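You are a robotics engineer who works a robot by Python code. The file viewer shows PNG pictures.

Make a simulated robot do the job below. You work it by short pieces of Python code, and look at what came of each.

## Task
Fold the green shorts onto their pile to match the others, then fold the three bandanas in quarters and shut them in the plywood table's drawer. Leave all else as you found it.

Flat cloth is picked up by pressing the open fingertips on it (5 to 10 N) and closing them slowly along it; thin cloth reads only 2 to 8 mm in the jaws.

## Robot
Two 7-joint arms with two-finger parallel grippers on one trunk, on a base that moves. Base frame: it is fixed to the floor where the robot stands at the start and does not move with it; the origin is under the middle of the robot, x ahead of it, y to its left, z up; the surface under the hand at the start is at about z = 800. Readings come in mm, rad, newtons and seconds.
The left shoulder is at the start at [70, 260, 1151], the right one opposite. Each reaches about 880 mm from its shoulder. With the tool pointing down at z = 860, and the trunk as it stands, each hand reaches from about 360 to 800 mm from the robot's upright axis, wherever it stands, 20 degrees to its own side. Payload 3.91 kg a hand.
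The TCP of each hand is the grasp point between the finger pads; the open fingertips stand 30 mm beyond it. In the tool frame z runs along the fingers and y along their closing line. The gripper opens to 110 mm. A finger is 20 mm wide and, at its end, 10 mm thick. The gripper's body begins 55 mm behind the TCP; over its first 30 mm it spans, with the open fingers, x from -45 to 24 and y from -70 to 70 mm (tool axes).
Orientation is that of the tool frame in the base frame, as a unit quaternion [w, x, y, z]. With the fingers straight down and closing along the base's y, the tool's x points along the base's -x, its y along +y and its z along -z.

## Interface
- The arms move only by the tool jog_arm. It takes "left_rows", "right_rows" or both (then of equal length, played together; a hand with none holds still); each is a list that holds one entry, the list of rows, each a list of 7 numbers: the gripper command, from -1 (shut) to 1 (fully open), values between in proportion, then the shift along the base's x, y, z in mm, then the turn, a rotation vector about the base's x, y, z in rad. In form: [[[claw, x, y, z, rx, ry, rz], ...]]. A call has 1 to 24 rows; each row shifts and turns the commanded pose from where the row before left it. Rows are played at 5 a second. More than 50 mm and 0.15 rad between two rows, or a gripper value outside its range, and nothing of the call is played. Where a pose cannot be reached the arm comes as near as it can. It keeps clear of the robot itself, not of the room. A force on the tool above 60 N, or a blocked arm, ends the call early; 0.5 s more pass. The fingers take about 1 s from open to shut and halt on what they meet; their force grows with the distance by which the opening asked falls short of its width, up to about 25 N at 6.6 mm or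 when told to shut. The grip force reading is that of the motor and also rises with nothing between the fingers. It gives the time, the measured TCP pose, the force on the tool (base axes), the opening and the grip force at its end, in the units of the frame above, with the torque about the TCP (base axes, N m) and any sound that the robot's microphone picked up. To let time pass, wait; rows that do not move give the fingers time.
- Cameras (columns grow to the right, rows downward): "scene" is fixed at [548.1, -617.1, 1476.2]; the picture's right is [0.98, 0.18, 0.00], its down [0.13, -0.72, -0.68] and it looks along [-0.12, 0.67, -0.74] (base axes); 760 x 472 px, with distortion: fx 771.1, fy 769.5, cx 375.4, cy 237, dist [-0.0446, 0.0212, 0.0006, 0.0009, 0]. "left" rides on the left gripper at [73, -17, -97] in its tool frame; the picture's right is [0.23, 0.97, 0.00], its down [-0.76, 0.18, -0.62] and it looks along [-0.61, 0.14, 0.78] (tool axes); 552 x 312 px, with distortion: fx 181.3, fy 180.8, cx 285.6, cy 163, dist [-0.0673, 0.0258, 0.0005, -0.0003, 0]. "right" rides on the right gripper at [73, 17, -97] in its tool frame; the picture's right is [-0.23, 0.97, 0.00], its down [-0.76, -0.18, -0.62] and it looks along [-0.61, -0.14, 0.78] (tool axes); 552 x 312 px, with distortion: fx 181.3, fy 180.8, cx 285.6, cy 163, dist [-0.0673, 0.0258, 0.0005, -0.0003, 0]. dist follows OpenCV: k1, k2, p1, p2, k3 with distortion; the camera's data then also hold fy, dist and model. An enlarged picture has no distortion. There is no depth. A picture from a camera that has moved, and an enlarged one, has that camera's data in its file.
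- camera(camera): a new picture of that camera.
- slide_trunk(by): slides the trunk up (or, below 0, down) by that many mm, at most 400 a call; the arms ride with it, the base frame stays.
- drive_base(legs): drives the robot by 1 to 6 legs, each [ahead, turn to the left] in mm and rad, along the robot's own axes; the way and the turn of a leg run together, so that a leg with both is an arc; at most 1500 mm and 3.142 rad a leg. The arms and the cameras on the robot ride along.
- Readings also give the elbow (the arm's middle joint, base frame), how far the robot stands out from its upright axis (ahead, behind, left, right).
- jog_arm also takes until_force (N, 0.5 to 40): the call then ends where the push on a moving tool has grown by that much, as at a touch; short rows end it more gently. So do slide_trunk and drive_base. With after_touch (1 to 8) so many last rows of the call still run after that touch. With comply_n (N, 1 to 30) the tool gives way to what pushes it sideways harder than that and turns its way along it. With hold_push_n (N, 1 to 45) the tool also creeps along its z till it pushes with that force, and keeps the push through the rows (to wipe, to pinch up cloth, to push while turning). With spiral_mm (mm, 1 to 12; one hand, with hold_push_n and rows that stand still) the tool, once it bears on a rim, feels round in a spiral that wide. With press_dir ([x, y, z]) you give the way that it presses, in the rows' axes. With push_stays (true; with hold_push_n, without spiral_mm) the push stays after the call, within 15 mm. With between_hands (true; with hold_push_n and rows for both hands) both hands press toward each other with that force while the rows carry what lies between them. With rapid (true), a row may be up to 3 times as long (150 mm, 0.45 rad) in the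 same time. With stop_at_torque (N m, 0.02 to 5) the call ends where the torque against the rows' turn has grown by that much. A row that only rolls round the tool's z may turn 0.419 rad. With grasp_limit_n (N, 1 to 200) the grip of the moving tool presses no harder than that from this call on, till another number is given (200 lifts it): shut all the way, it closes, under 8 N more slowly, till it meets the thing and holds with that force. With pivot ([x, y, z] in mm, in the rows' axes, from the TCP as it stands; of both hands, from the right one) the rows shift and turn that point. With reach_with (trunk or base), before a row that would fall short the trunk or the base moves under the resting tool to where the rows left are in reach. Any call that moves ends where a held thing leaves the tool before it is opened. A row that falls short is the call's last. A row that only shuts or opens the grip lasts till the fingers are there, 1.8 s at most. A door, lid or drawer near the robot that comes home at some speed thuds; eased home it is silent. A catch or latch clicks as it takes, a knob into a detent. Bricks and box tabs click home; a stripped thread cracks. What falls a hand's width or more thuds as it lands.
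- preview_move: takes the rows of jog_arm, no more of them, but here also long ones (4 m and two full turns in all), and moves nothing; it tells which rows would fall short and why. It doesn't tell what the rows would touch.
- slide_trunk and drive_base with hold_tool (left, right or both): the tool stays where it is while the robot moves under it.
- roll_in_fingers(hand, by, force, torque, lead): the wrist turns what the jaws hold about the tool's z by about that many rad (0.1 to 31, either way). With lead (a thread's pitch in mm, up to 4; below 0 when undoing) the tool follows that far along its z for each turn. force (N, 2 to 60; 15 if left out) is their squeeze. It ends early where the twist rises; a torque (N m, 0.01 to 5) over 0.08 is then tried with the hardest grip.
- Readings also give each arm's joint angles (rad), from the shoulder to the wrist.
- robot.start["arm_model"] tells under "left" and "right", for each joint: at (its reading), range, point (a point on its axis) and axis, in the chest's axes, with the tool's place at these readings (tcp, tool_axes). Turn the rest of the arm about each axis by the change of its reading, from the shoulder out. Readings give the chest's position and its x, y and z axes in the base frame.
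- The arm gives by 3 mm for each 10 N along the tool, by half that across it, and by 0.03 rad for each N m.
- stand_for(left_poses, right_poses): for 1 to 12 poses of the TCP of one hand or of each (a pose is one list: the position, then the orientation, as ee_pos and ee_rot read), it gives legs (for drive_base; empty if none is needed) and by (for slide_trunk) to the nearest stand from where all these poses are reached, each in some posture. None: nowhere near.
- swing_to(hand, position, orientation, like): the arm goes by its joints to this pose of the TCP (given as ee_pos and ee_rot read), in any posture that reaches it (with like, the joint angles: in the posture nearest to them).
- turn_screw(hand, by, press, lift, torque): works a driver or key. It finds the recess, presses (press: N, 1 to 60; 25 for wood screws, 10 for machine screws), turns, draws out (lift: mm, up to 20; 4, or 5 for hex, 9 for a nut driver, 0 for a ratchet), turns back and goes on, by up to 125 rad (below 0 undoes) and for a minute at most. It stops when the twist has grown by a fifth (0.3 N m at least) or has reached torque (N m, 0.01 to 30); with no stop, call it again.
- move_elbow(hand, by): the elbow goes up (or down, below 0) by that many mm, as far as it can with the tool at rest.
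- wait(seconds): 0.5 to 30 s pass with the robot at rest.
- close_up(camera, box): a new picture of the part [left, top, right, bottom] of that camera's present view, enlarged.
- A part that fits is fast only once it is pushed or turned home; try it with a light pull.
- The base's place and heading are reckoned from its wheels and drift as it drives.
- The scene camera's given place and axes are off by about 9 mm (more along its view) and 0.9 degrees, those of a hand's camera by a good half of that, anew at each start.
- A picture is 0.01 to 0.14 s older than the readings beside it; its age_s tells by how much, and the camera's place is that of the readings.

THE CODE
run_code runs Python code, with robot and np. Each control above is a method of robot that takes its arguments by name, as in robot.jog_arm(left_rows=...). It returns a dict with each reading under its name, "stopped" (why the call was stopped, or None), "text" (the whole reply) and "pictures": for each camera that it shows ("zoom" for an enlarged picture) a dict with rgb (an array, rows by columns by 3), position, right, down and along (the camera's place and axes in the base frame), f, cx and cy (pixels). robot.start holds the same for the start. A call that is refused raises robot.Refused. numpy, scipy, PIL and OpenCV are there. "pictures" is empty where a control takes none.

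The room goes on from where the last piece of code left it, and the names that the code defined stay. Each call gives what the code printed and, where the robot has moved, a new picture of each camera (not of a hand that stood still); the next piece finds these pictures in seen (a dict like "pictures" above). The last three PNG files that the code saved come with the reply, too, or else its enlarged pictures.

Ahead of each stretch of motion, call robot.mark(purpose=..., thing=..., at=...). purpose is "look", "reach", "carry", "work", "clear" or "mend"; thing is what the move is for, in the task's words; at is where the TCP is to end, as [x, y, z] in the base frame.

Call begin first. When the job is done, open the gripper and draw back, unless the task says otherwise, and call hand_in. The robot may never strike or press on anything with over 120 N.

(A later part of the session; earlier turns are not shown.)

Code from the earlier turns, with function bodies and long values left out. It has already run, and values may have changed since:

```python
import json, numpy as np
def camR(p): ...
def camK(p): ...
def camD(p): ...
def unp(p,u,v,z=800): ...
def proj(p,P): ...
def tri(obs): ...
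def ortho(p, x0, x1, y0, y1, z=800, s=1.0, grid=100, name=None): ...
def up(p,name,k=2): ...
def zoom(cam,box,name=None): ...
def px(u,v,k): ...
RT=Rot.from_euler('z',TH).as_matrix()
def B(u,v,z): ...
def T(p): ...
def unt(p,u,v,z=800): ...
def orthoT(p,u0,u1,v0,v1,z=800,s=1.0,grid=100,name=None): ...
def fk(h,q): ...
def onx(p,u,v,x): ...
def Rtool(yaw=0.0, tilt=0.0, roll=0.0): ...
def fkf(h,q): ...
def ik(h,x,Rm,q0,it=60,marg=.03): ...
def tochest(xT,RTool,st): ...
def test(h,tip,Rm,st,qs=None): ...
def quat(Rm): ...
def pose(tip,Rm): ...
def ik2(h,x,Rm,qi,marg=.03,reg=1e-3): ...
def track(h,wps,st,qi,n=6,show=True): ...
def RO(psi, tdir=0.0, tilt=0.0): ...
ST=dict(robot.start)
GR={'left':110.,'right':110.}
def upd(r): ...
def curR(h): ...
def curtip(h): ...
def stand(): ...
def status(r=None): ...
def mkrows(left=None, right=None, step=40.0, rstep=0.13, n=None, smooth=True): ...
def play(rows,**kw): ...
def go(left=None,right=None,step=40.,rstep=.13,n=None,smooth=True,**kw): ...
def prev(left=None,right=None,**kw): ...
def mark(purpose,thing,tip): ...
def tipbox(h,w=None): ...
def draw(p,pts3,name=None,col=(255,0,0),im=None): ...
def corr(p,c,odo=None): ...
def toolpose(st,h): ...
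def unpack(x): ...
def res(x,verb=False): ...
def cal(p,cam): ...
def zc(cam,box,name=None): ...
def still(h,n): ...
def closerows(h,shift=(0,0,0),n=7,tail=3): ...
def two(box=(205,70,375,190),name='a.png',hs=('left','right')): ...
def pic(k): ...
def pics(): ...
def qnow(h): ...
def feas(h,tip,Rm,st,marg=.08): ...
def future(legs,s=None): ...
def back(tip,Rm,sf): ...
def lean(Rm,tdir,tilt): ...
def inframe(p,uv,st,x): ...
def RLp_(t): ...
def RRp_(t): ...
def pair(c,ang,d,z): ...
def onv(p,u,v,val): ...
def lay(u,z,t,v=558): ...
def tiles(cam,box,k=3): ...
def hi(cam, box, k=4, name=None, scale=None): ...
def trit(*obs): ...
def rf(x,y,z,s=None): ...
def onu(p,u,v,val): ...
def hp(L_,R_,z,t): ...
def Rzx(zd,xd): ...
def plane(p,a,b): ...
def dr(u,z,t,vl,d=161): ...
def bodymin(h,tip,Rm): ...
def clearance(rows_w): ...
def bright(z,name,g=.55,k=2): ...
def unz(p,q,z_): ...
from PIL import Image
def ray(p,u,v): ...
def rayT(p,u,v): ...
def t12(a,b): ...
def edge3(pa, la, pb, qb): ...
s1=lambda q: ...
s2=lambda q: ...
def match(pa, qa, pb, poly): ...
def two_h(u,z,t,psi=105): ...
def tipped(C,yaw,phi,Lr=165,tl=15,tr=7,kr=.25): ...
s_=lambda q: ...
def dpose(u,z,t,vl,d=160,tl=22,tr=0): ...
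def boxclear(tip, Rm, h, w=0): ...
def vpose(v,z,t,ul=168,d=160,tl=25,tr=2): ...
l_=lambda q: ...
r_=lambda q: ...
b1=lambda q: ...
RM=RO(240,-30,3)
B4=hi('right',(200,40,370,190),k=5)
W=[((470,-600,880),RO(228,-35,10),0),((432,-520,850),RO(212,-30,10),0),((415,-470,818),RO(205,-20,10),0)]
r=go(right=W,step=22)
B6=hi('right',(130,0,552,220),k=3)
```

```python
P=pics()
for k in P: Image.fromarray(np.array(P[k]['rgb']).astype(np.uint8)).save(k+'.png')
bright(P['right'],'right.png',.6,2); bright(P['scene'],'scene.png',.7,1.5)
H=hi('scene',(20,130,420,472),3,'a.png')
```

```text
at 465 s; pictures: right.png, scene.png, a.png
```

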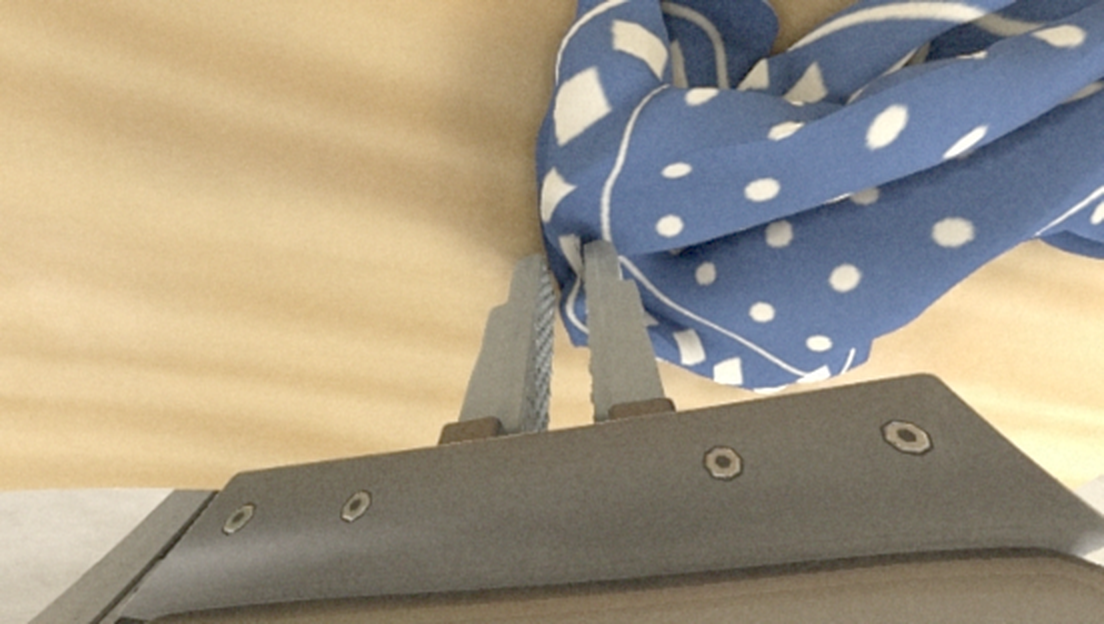

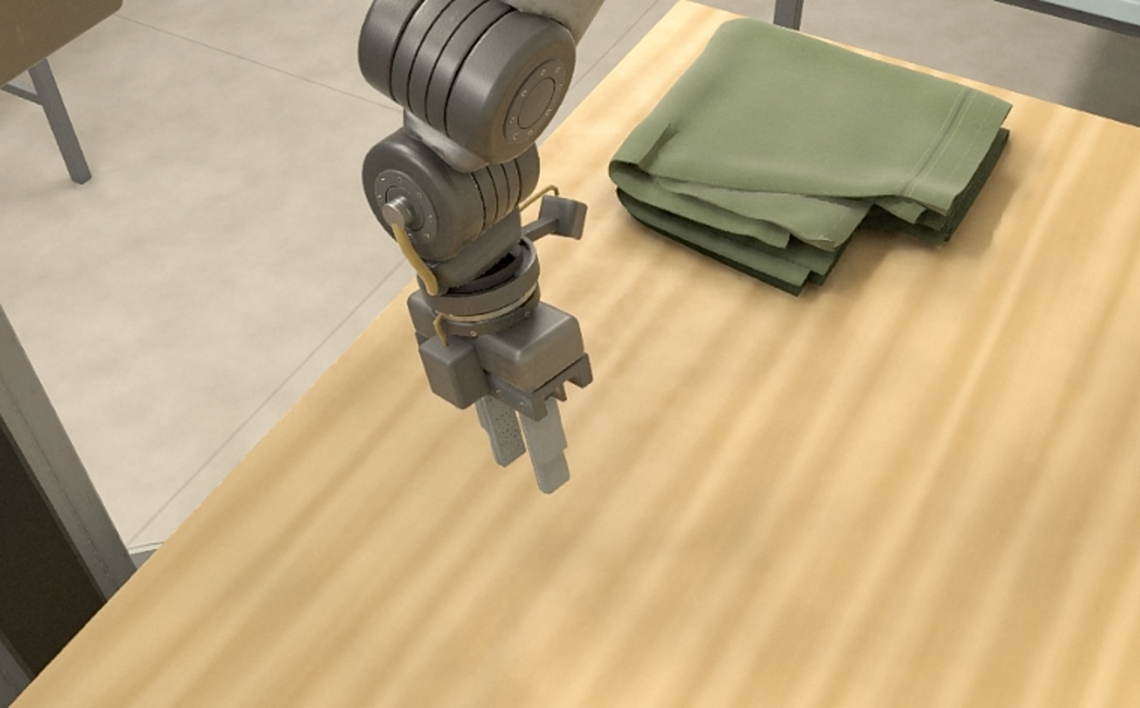

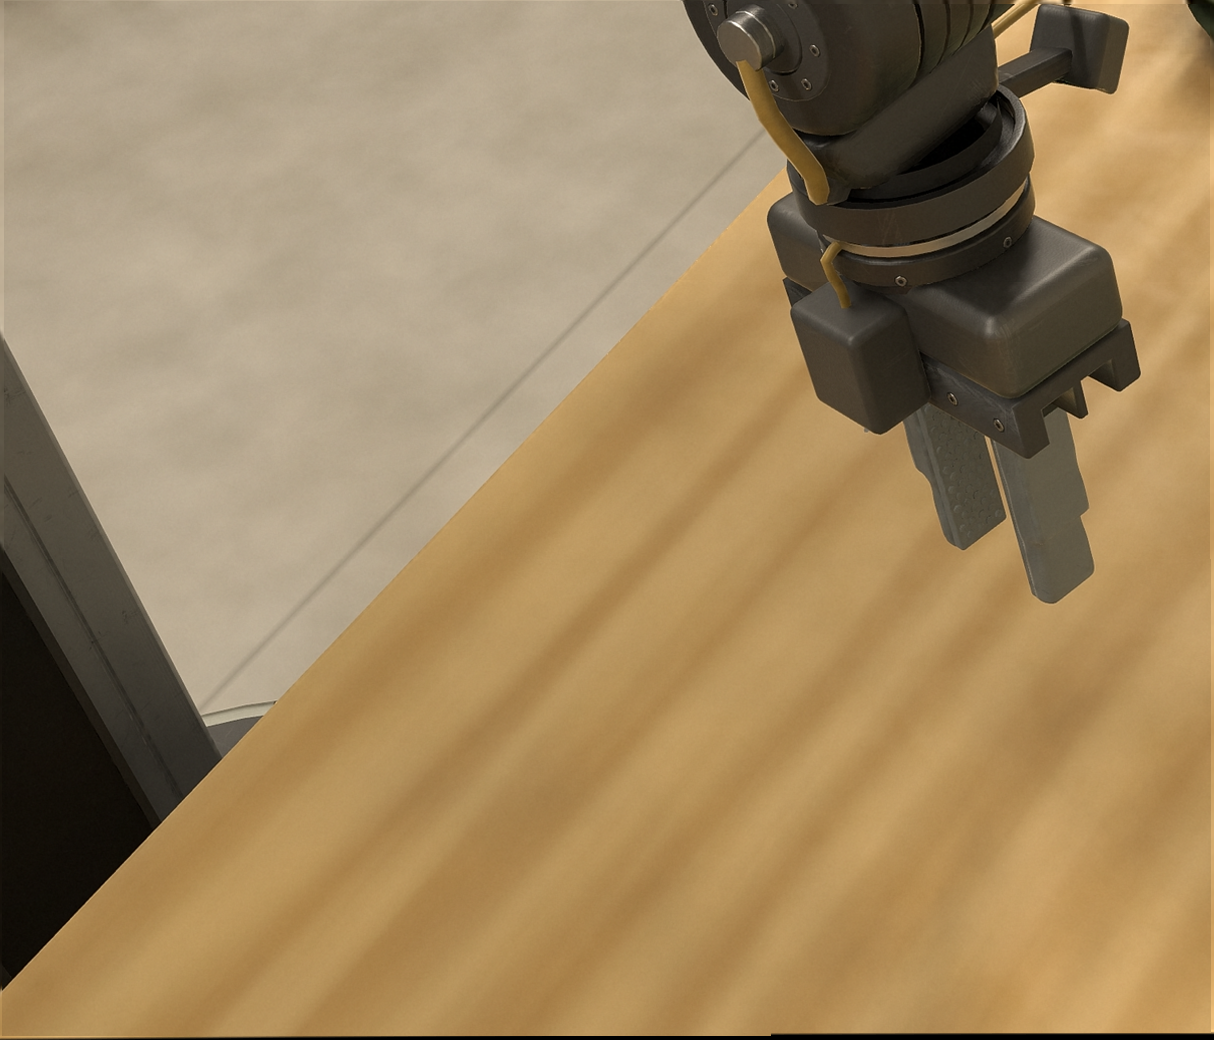

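```python
H=hi('right',(230,0,552,210),4,'a.png'); bright(H,'a.png',.75,1)
Z=zc('right',(245,80,345,190)); bright(Z,'b.png',.7,2)
print(ST['right'] if 'right' in ST else ST.keys())
```

```text
dict_keys(['stopped', 'text', 'clock', 'left_ee_pos', 'left_ee_rot', 'left_force', 'left_torque', 'left_width', 'left_gripper_force', 'left_joint angles', 'left_elbow', 'right_ee_pos', 'right_ee_rot', 'right_force', 'right_torque', 'right_width', 'right_gripper_force', 'right_joint angles', 'right_elbow', 'trunk travel left (down, up)', 'robot x, y, heading', 'stands out', 'chest position', 'chest axes', 'pictures', 'arm_model', "left joints allow a turn about the tool's z of", "right joints allow a turn about the tool's z of", 'left_mean force', 'left_still pressing with', 'right_mean force', 'right_still pressing with', 'right hand out of reach, approached as far as the arm can', 'stopped in row 6 (right hand)', 'stopped in row 3 (right hand)'])
at 465 s; pictures: a.png, b.png
```

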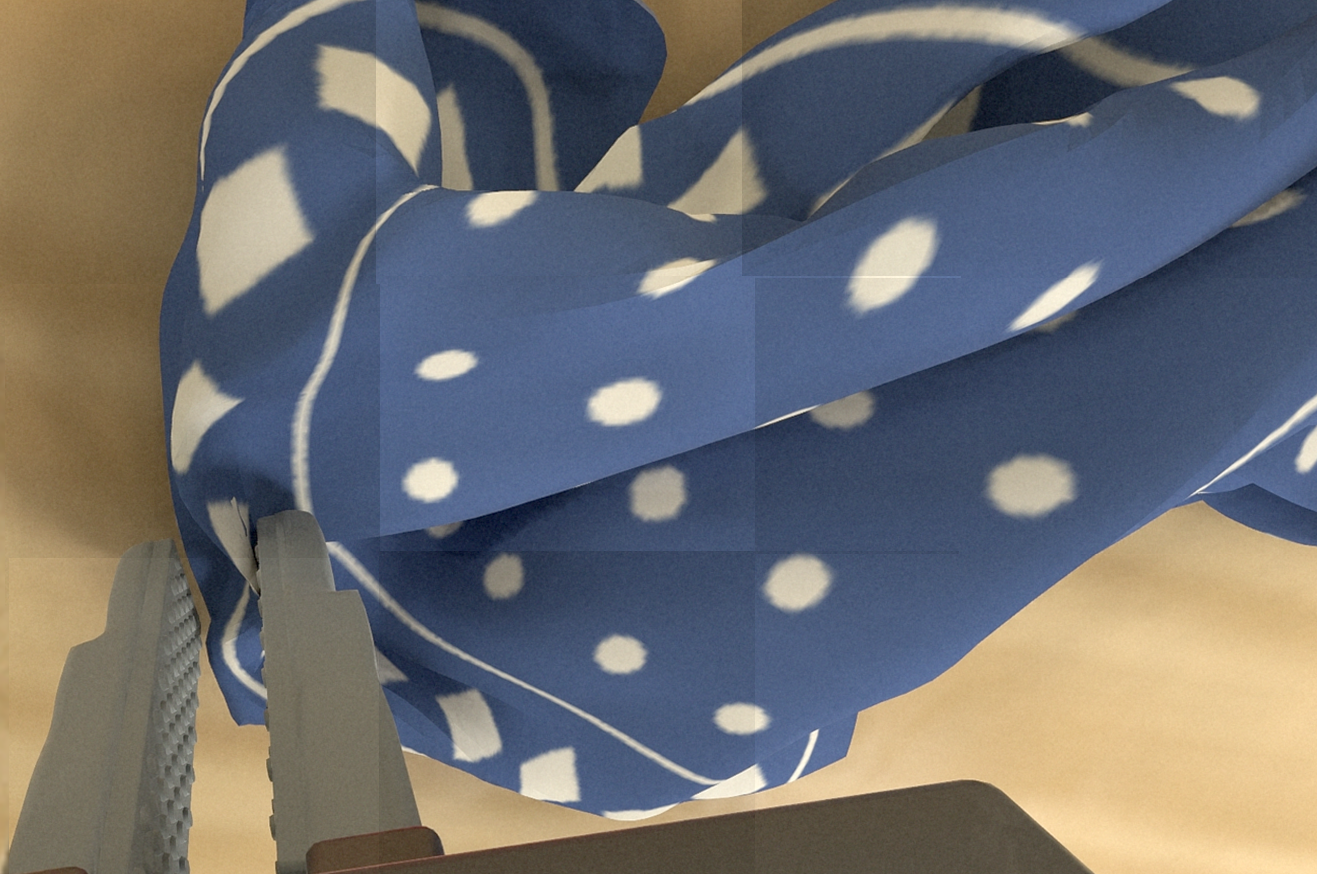

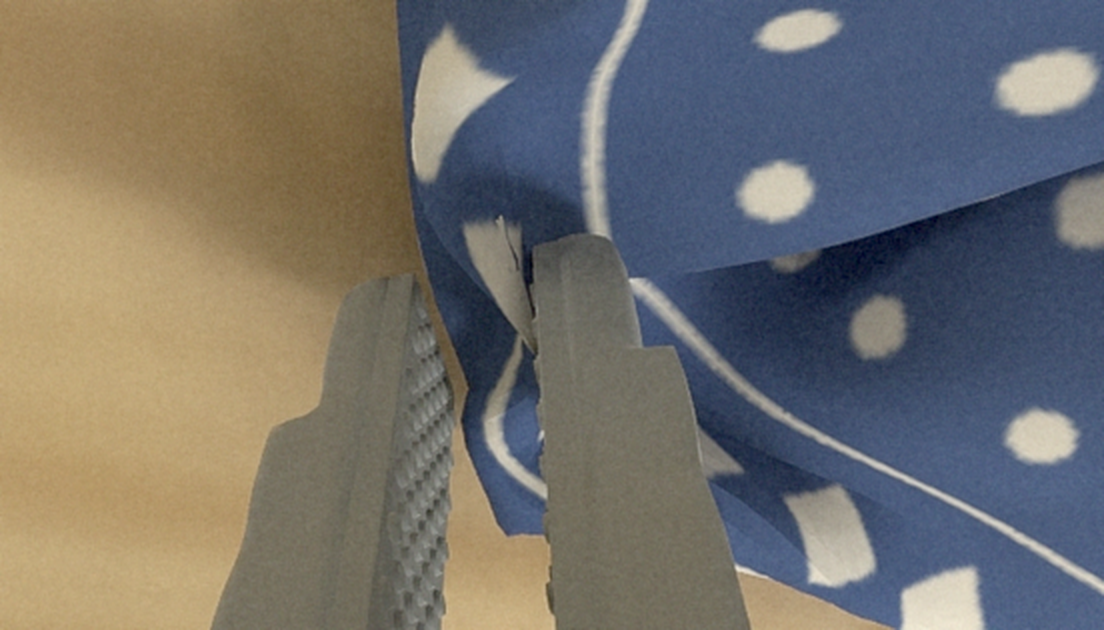

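```python
R0=curR('right')
mark('work','blue bandana',(428,-499,808))
r=go(right=[((416,-473,826),R0,0),((423,-488,818),R0,0),((428,-499,808),R0,0)],n=7); status(r)
H=hi('right',(200,0,552,210),3,'a.png'); bright(H,'a.png',.75,1)
```

```text
left tip [469.6 -18.3 869.7] dir [ 0.24 -0.07 -0.97] cam side [0.29 0.96 0.  ] w 33.2 gf 0.1 F [ 0.1 -0.1 -0.4] q [ 1.58  0.3  -2.05  2.05 -1.1  -0.45  1.4 ]
right tip [ 428.7 -499.1  807.9] dir [ 0.17 -0.06 -0.98] cam side [0.9  0.42 0.12] w 13.9 gf 25.0 F [0.3 1.  0.1] q [ 1.44  0.9  -2.11  2.05 -0.99 -0.52 -0.95]
stand [ 1.0900e+01 -1.3540e+02 -2.0000e-01  1.2694e+03] t 467.2
  > right joints allow a turn about the tool's z of: [4.014, -2.094]
at 467 s; pictures: scene, right, a.png
```

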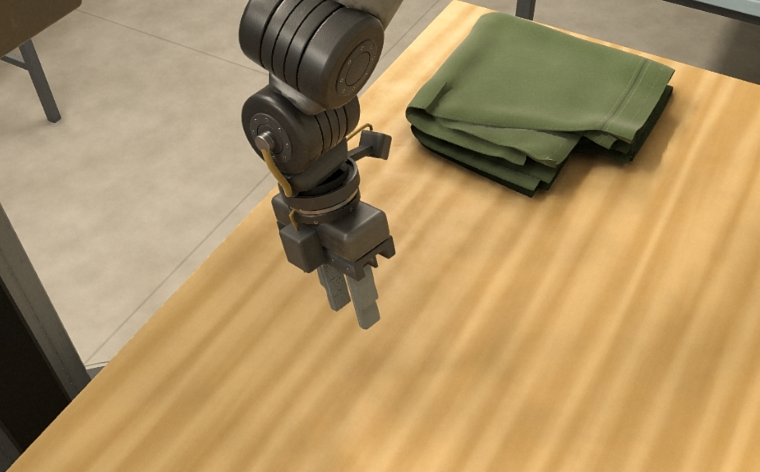

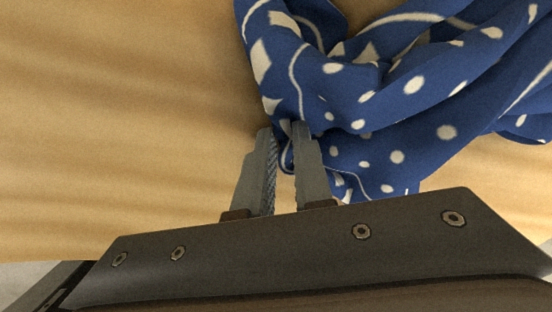

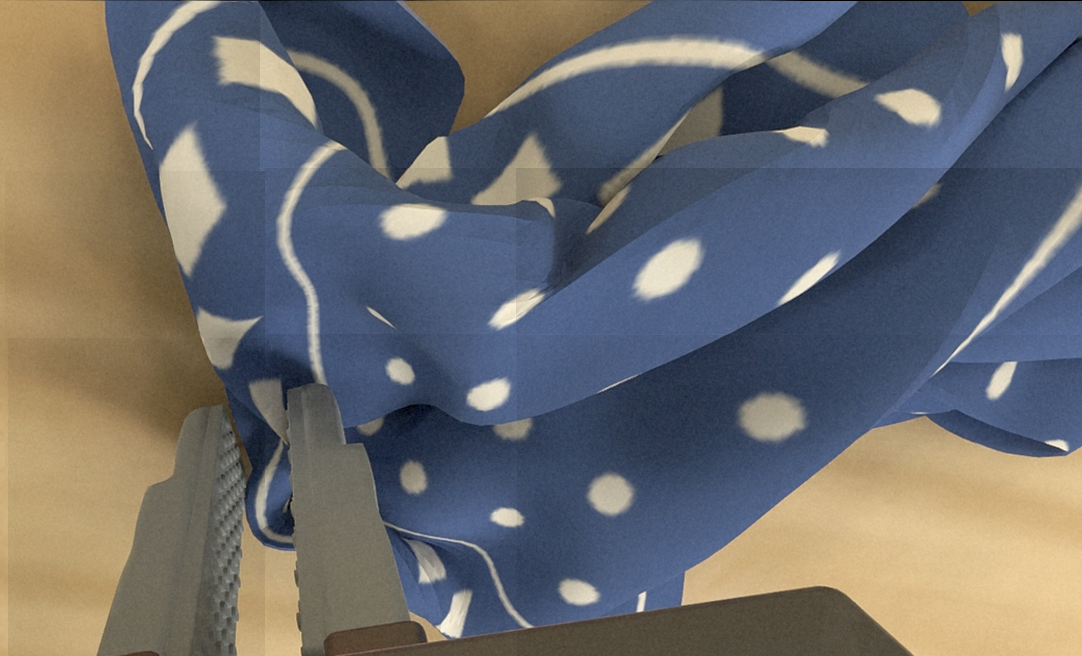

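```python
mark('clear','blue bandana',(420,-480,870))
R0=curR('right')
r=go(right=[((427,-497,810),R0,26),((425,-492,835),R0,32),((418,-478,870),RO(180,-20,6),50)],n=8); status(r)
B7=hi('right',(120,0,552,230),3,'a.png'); bright(B7,'a.png',.75,1)
```

```text
left tip [469.7 -18.1 869.7] dir [ 0.24 -0.07 -0.97] cam side [0.29 0.96 0.  ] w 33.2 gf 0.1 F [ 0.  -0.1 -0.5] q [ 1.59  0.3  -2.05  2.05 -1.1  -0.44  1.4 ]
right tip [ 418.1 -477.7  870.4] dir [ 0.1  -0.03 -0.99] cam side [ 0.99 -0.    0.1 ] w 49.6 gf 0.1 F [-0.1  0.9 -0.1] q [ 1.6   0.89 -2.07  2.19 -1.16 -0.36 -0.32]
stand [ 1.0900e+01 -1.3540e+02 -2.0000e-01  1.2688e+03] t 469.3
  > right joints allow a turn about the tool's z of: [3.316, -2.618]
at 469 s; pictures: scene, right, a.png
```

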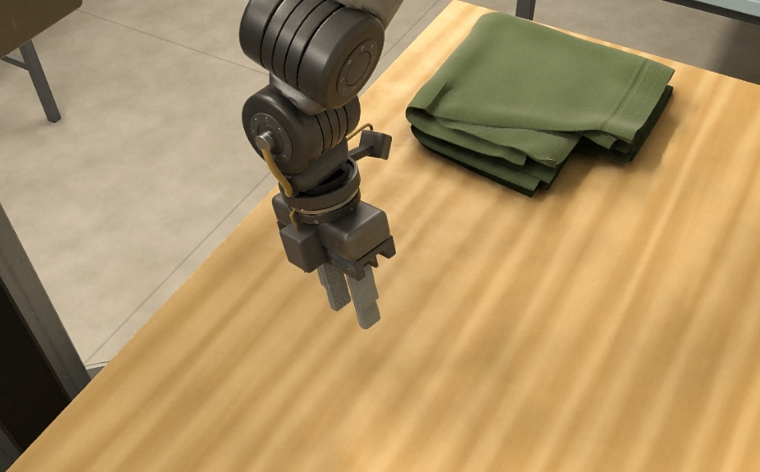

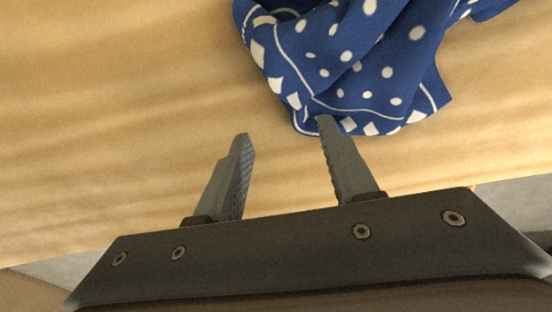

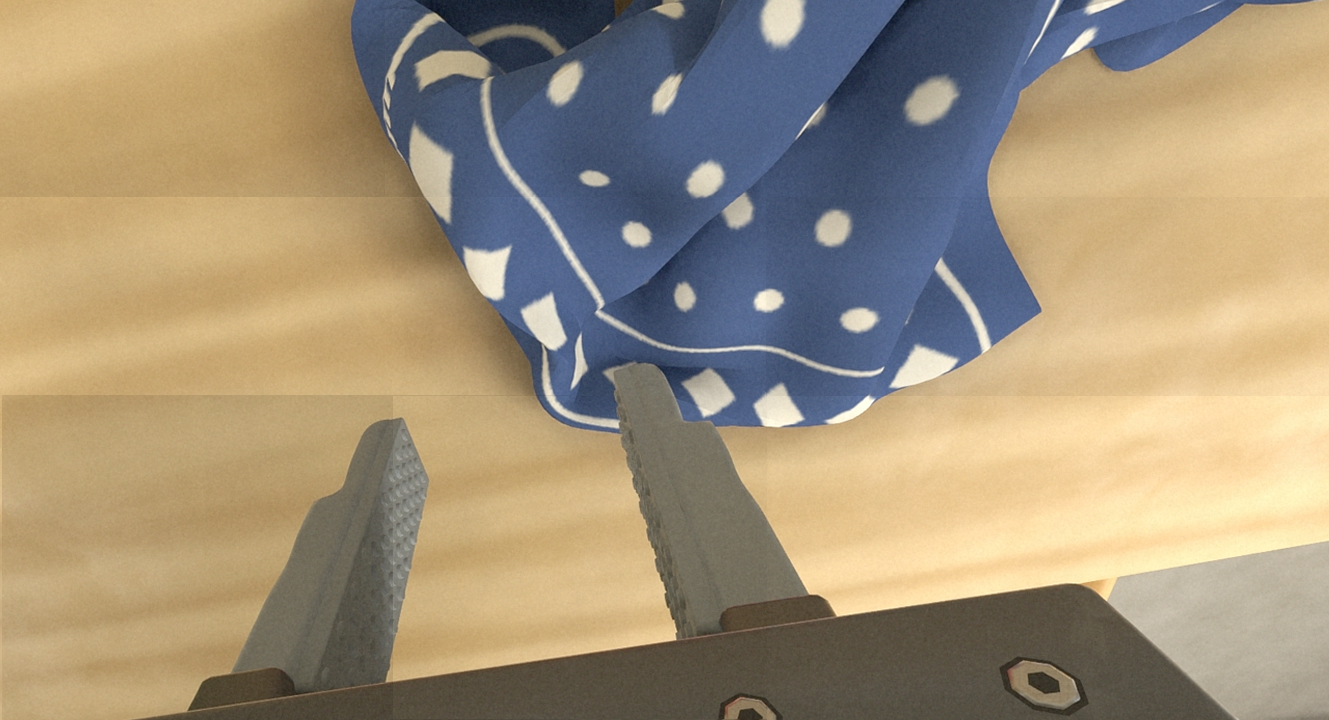

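```python
D={'c':(1040,312),1:(922,365),2:(848,412),3:(778,403),4:(708,392),6:(578,362),7:(543,320),8:(488,272),9:(432,172),10:(450,68),'ol':(560,412),'kink':(600,312)}
for k,q in D.items(): print(k,unt(B7,*q,806).round(),unt(B7,*q,820).round())
orthoT(B7,300,520,-660,-420,810,4,20,'a.png')
```

```text
c [ 390. -650.  806.] [ 396. -638.  820.]
1 [ 380. -614.  806.] [ 387. -605.  820.]
2 [ 368. -591.  806.] [ 376. -583.  820.]
3 [ 378. -566.  806.] [ 385. -560.  820.]
4 [ 388. -541.  806.] [ 395. -537.  820.]
6 [ 410. -498.  806.] [ 415. -497.  820.]
7 [ 427. -489.  806.] [ 430. -489.  820.]
8 [ 445. -475.  806.] [ 447. -476.  820.]
9 [ 475. -467.  806.] [ 475. -468.  820.]
10 [ 497. -479.  806.] [ 495. -480.  820.]
ol [ 394. -488.  806.] [ 400. -488.  820.]
kink [ 425. -508.  806.] [ 428. -506.  820.]
at 469 s; pictures: a.png
```

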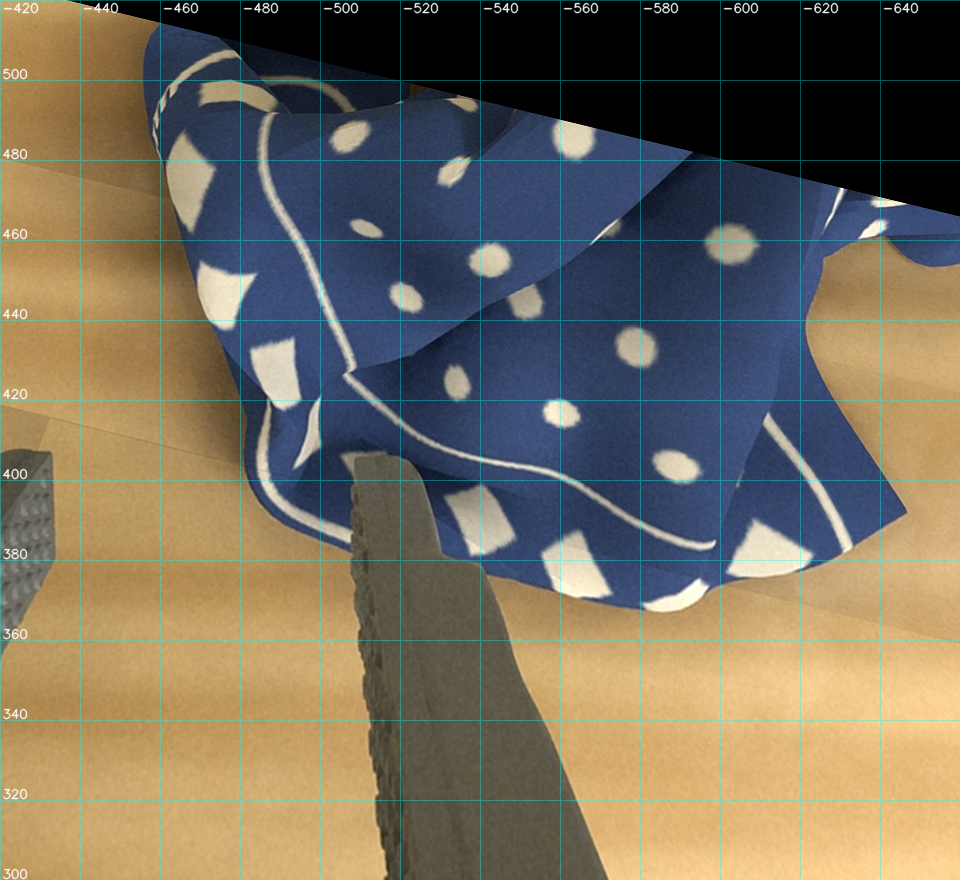

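```python
mark('reach','blue bandana',(428,-488,802))
wp=[((424,-484,852),RO(124),54)]
prev(right=wp)
r=go(right=wp); status(r)
B8=hi('right',(150,0,450,230),4,'a.png'); bright(B8,'a.png',.75,1)
```

```text
8 rows: every row is in reach
left tip [469.5 -18.1 869.7] dir [ 0.23 -0.07 -0.97] cam side [0.29 0.96 0.  ] w 33.2 gf 0.1 F [ 0.  -0.1 -0.6] q [ 1.58  0.3  -2.05  2.05 -1.1  -0.45  1.4 ]
right tip [ 424.3 -484.5  852. ] dir [ 0.  0. -1.] cam side [ 0.56 -0.83  0.  ] w 52.5 gf 0.1 F [-0.1  1.1 -0.2] q [ 1.54  0.9  -2.04  2.04 -1.13 -0.23  0.51]
stand [ 1.090e+01 -1.354e+02 -2.000e-01  1.271e+03] t 471.3
  > right joints allow a turn about the tool's z of: [2.443, -3.491]
at 471 s; pictures: scene, right, a.png
```

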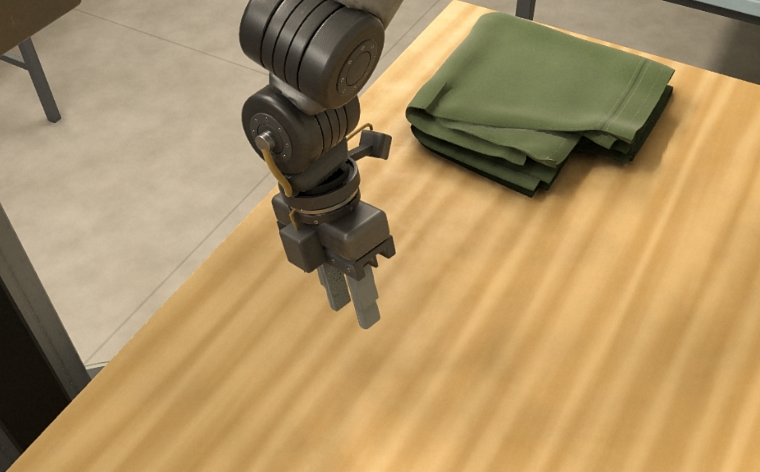

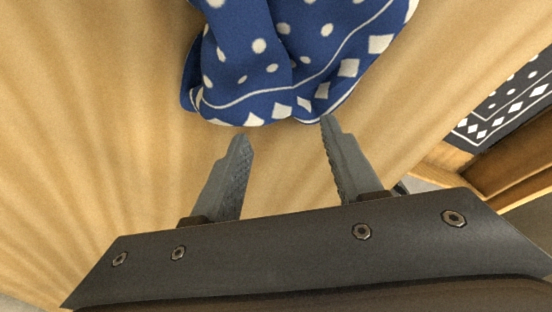

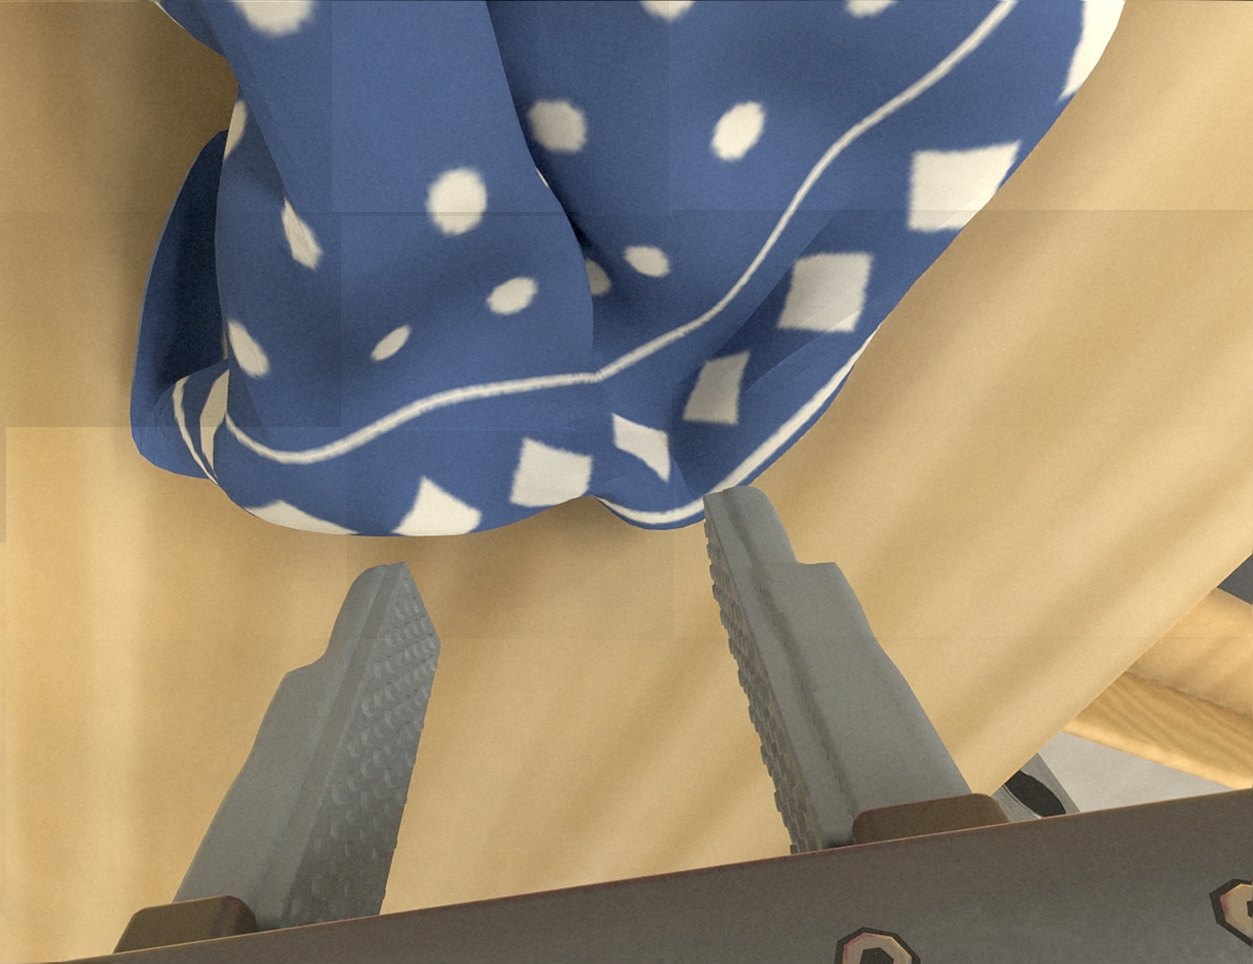

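```python
E={3:(960,187),4:(826,292),6:(640,447),7:(550,473),8:(437,510),'kink':(598,377)}
for k,q in E.items(): print(k,trit((B7,*D[k]),(B8,*q)))
print('dots',trit((B7,636,234),(B8,512,295)),trit((B7,594,179),(B8,391,342)),trit((B7,685,296),(B8,646,261)))
print(5,unt(B8,717,388,805).round(), 'ol',unt(B8,660,517,815).round())
```

```text
3 (array([ 382.7, -560.6,  818. ]), array([1.2, 1.2]))
4 (array([ 392.6, -538.6,  815. ]), array([0.2, 0.2]))
6 (array([ 411.8, -497.7,  809.9]), array([0.4, 0.4]))
7 (array([ 430. , -489. ,  819.2]), array([0.1, 0.1]))
8 (array([ 449.4, -477.3,  829.3]), array([0.7, 0.7]))
kink (array([ 425.8, -507.7,  808.2]), array([0.4, 0.4]))
dots (array([ 447.7, -519.2,  823.3]), array([0.1, 0.1])) (array([ 464.2, -508.3,  837.6]), array([0.2, 0.2])) (array([ 427.1, -532. ,  820.3]), array([0.1, 0.1]))
5 [ 401. -514.  805.] ol [ 403. -486.  815.]
at 471 s; pictures: none, as the robot has not moved
```

```python
Rp=RO(119)
r=go(right=[((430,-490,832),Rp,52),((431,-491.5,812),Rp,52)],n=5); 
r=go(right=[((431,-491.5,794),Rp,52)],n=5,until_force=5); status(r)
B9=zc('right',(205,70,375,190)); bright(B9,'a.png',.75,2)
```

```text
STOPPED: stopped in row 5 (right hand): the force on the tool changed by as much as was asked; the commanded pose now lies on the row's line, as far along as the tool got
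left tip [469.6 -18.2 869.6] dir [ 0.24 -0.07 -0.97] cam side [0.29 0.96 0.  ] w 33.2 gf 0.1 F [ 0.4  0.  -0.2] q [ 1.58  0.3  -2.05  2.05 -1.1  -0.45  1.4 ]
right tip [ 431.  -490.3  802.2] dir [-0.    0.01 -1.  ] cam side [ 0.48 -0.88 -0.01] w 51.7 gf 0.0 F [-0.5  1.1  1.7] q [ 1.42  0.87 -2.04  1.91 -1.04 -0.27  0.48]
stand [ 1.0900e+01 -1.3540e+02 -2.0000e-01  1.2708e+03] t 474.6
  > right joints allow a turn about the tool's z of: [2.443, -3.491]
  > stopped in row 5 (right hand): the force on the tool changed by as much as was asked; the commanded pose now lies on the row's line, as far along as the tool got
at 475 s; pictures: scene, right, a.png
```

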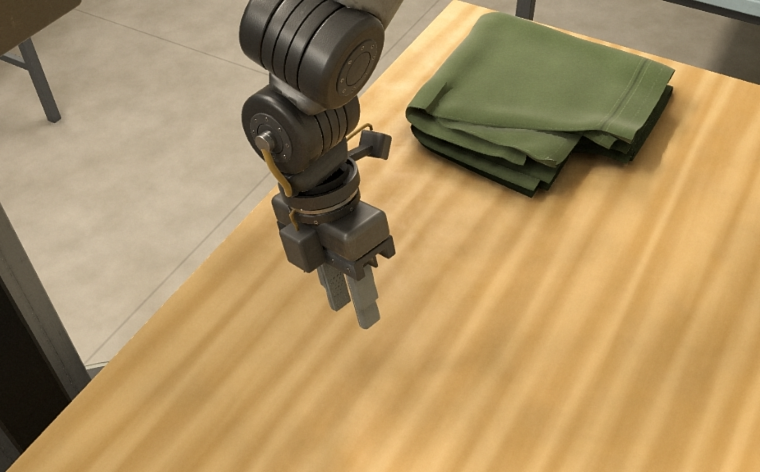

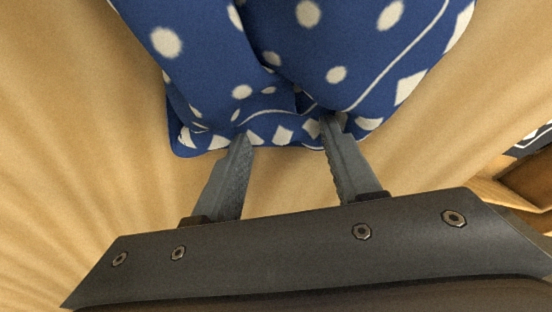

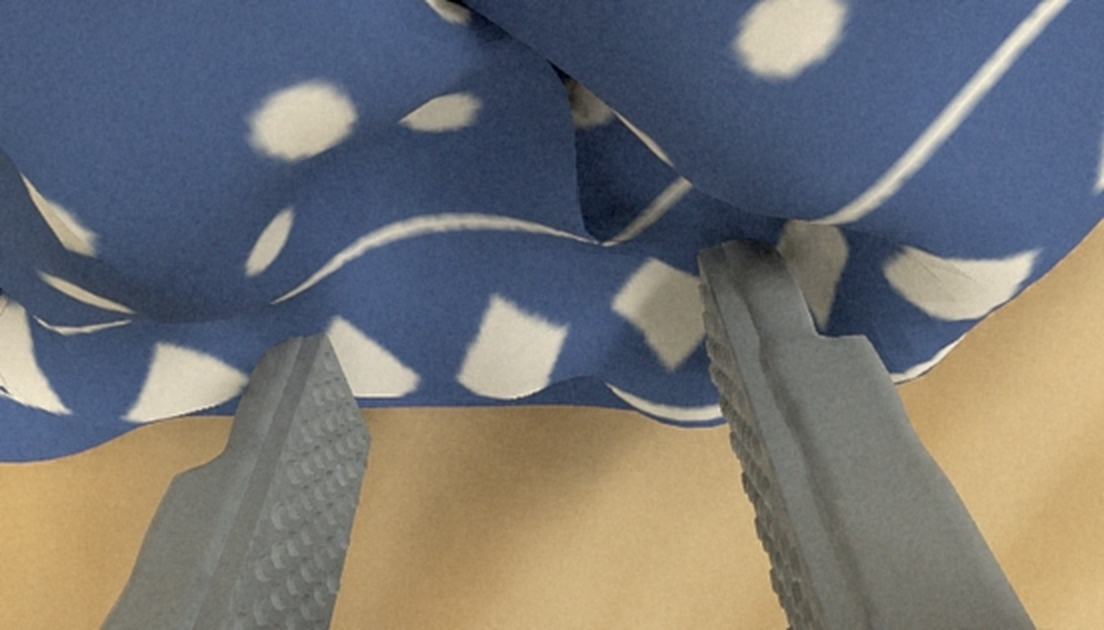

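```python
mark('work','blue bandana',(450,-526,801))
d=RT@np.array([.485,-.875,0])*42/7
rows=still('right',2)+[[GR['right']/55-1,*map(float,d),0,0,0] for _ in range(7)]
r=play({'right':rows},hold_push_n=6,push_stays=True); status(r)
B10=zc('right',(205,70,375,190)); bright(B10,'a.png',.75,2)
```

```text
left tip [469.2 -17.7 869.9] dir [ 0.24 -0.07 -0.97] cam side [0.29 0.96 0.  ] w 33.2 gf 0.0 F [ 0.3 -0.1 -0.4] q [ 1.58  0.3  -2.05  2.05 -1.1  -0.45  1.4 ]
right tip [ 450.8 -526.4  801.8] dir [-0.  0. -1.] cam side [ 0.48 -0.87 -0.  ] w 51.7 gf 0.0 F [-1.7  2.   5.6] q [ 1.43  0.92 -2.03  1.8  -1.02 -0.2   0.33]
stand [ 1.0900e+01 -1.3540e+02 -2.0000e-01  1.2709e+03] t 477.0
  > right joints allow a turn about the tool's z of: [2.618, -3.491]
at 477 s; pictures: scene, right, a.png
```

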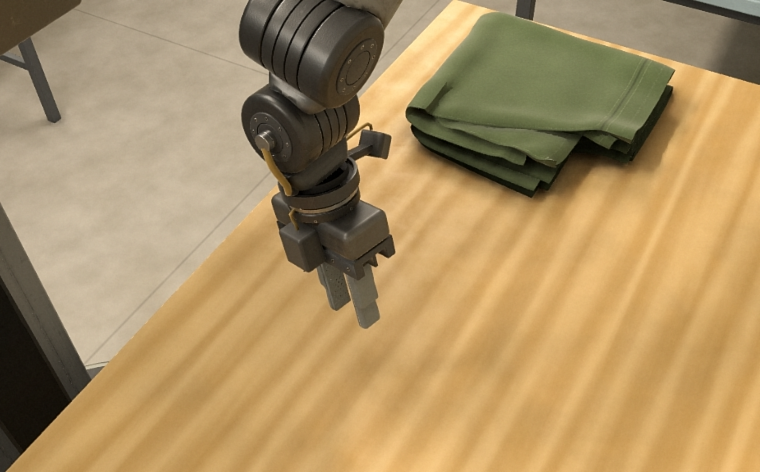

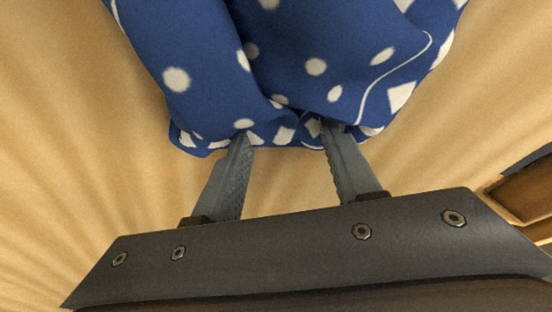

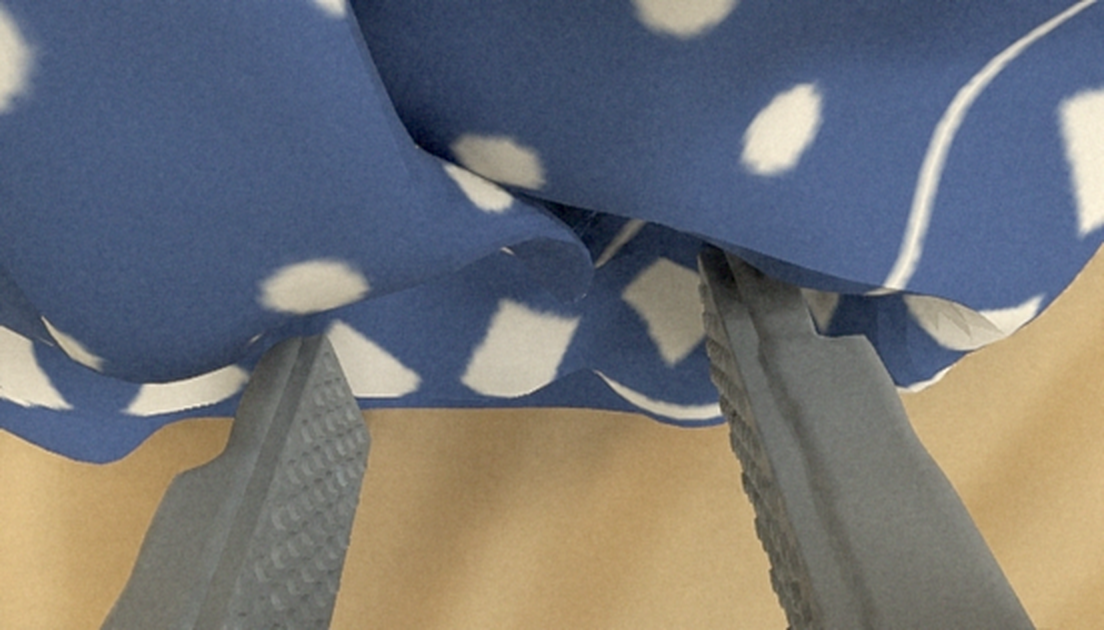

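```python
mark('reach','blue bandana',(441,-509,802))
r=play({'right':closerows('right',shift=(-.485*20,.875*20,0),n=8,tail=3)},hold_push_n=7); status(r)
B10=zc('right',(205,70,375,190)); bright(B10,'a.png',.75,2)
```

```text
left tip [469.1 -17.9 870. ] dir [ 0.24 -0.07 -0.97] cam side [0.29 0.96 0.  ] w 33.2 gf 0.0 F [ 0.3 -0.1 -0.5] q [ 1.58  0.3  -2.05  2.05 -1.1  -0.45  1.4 ]
right tip [ 442.  -509.7  801.7] dir [ 0. -0. -1.] cam side [ 0.49 -0.87  0.  ] w 3.1 gf 4.1 F [ 0.4 -1.   7.4] q [ 1.42  0.9  -2.02  1.85 -1.04 -0.24  0.4 ]
stand [ 1.0900e+01 -1.3540e+02 -2.0000e-01  1.2709e+03] t 479.6
  > right joints allow a turn about the tool's z of: [2.618, -3.491]
at 480 s; pictures: scene, right, a.png
```

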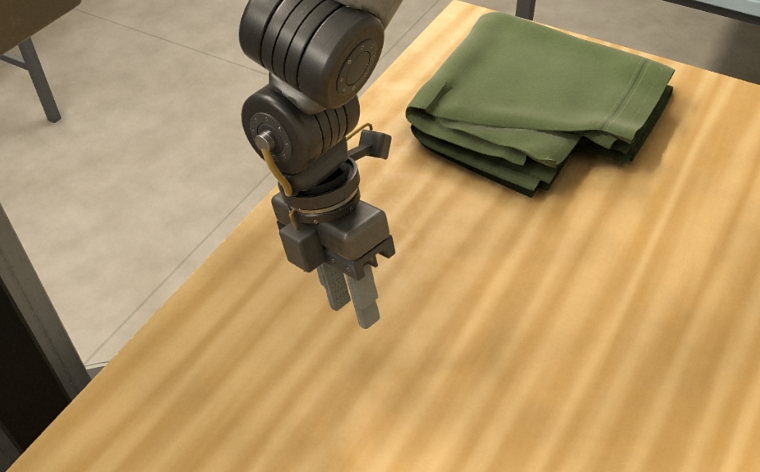

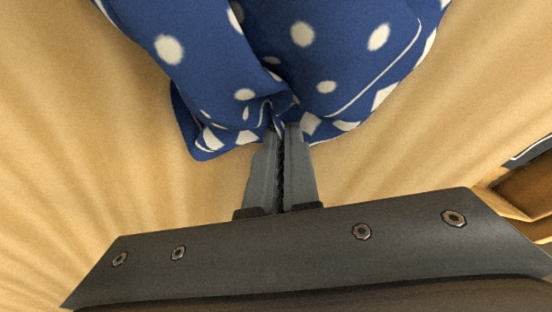

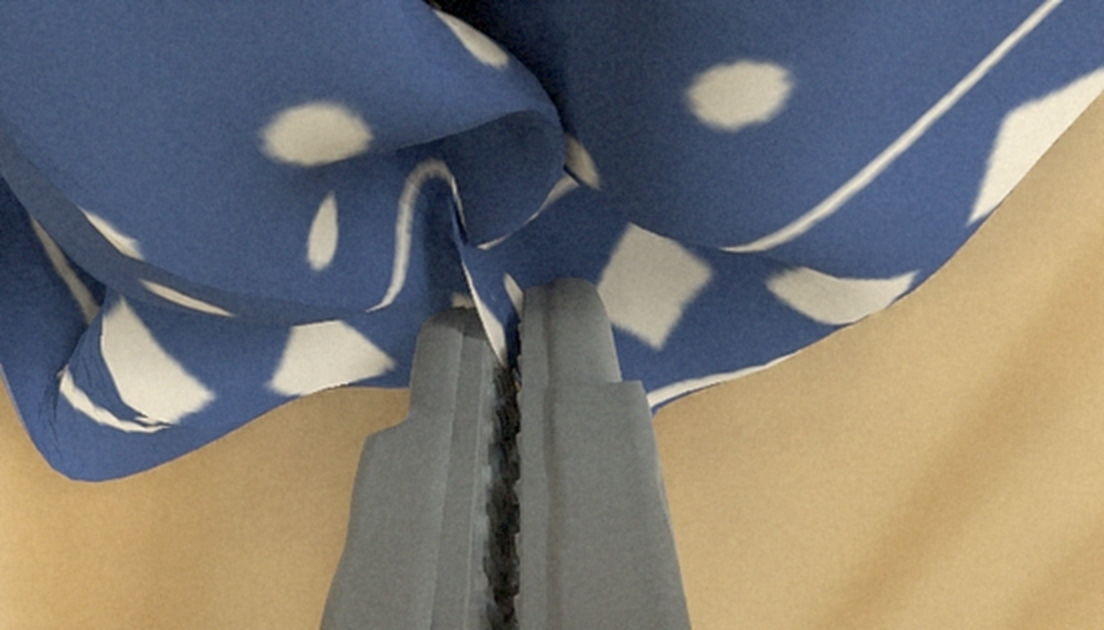

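```python
r=play({'right':[[-1,0,0,0,0,0,0]]*2}); status(r)
B10=zc('right',(235,80,335,170)); bright(B10,'a.png',.75,2)
```

```text
left tip [469.2 -17.9 869.9] dir [ 0.24 -0.07 -0.97] cam side [0.29 0.96 0.  ] w 33.2 gf 0.1 F [ 0.4 -0.1 -0.4] q [ 1.58  0.3  -2.05  2.05 -1.1  -0.45  1.4 ]
right tip [ 442.  -509.7  801.7] dir [ 0. -0. -1.] cam side [ 0.49 -0.87  0.  ] w 3.1 gf 5.0 F [ 0.2 -1.   7.9] q [ 1.42  0.9  -2.02  1.85 -1.04 -0.24  0.4 ]
stand [ 1.0900e+01 -1.3540e+02 -2.0000e-01  1.2709e+03] t 480.1
  > right joints allow a turn about the tool's z of: [2.618, -3.491]
at 480 s; pictures: scene, a.png
```

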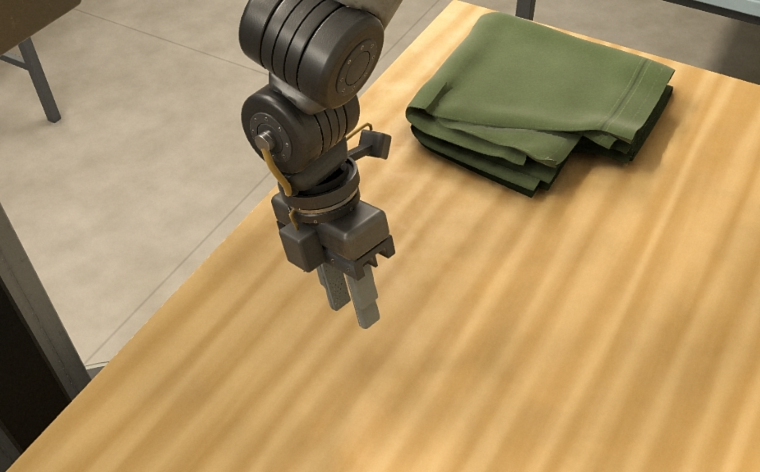

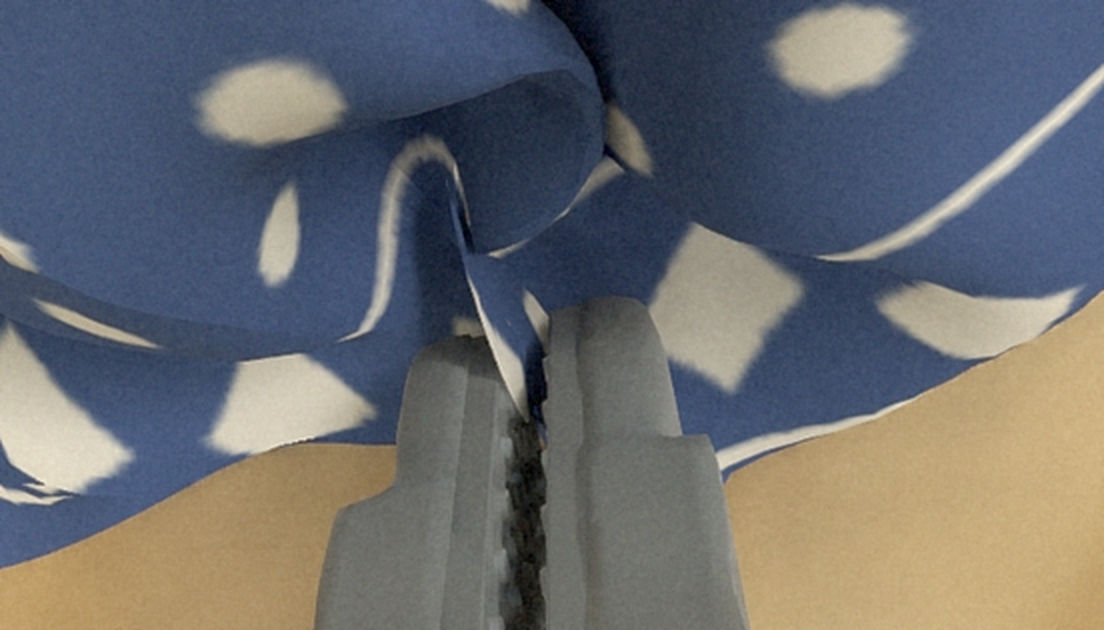

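```python
mark('carry','blue bandana',(480,-200,1280))
r=go(right=[((441,-507,815),Rp,0),((440,-495,870),Rp,0)],n=6,grasp_limit_n=200); status(r)
B10=zc('right',(205,50,375,190)); bright(B10,'a.png',.75,2)
```

```text
left tip [469.6 -18.1 869.8] dir [ 0.24 -0.07 -0.97] cam side [0.29 0.96 0.  ] w 33.2 gf 0.1 F [ 0.3 -0.1 -0.5] q [ 1.58  0.3  -2.05  2.05 -1.1  -0.45  1.4 ]
right tip [ 438.9 -495.1  867.7] dir [-0.  0. -1.] cam side [ 0.49 -0.87 -0.01] w 2.7 gf 3.1 F [-0.   0.9 -0.1] q [ 1.55  0.92 -1.96  2.   -1.2  -0.18  0.54]
stand [ 1.0900e+01 -1.3540e+02 -2.0000e-01  1.2709e+03] t 481.7
  > right joints allow a turn about the tool's z of: [2.443, -3.491]
at 482 s; pictures: scene, right, a.png
```

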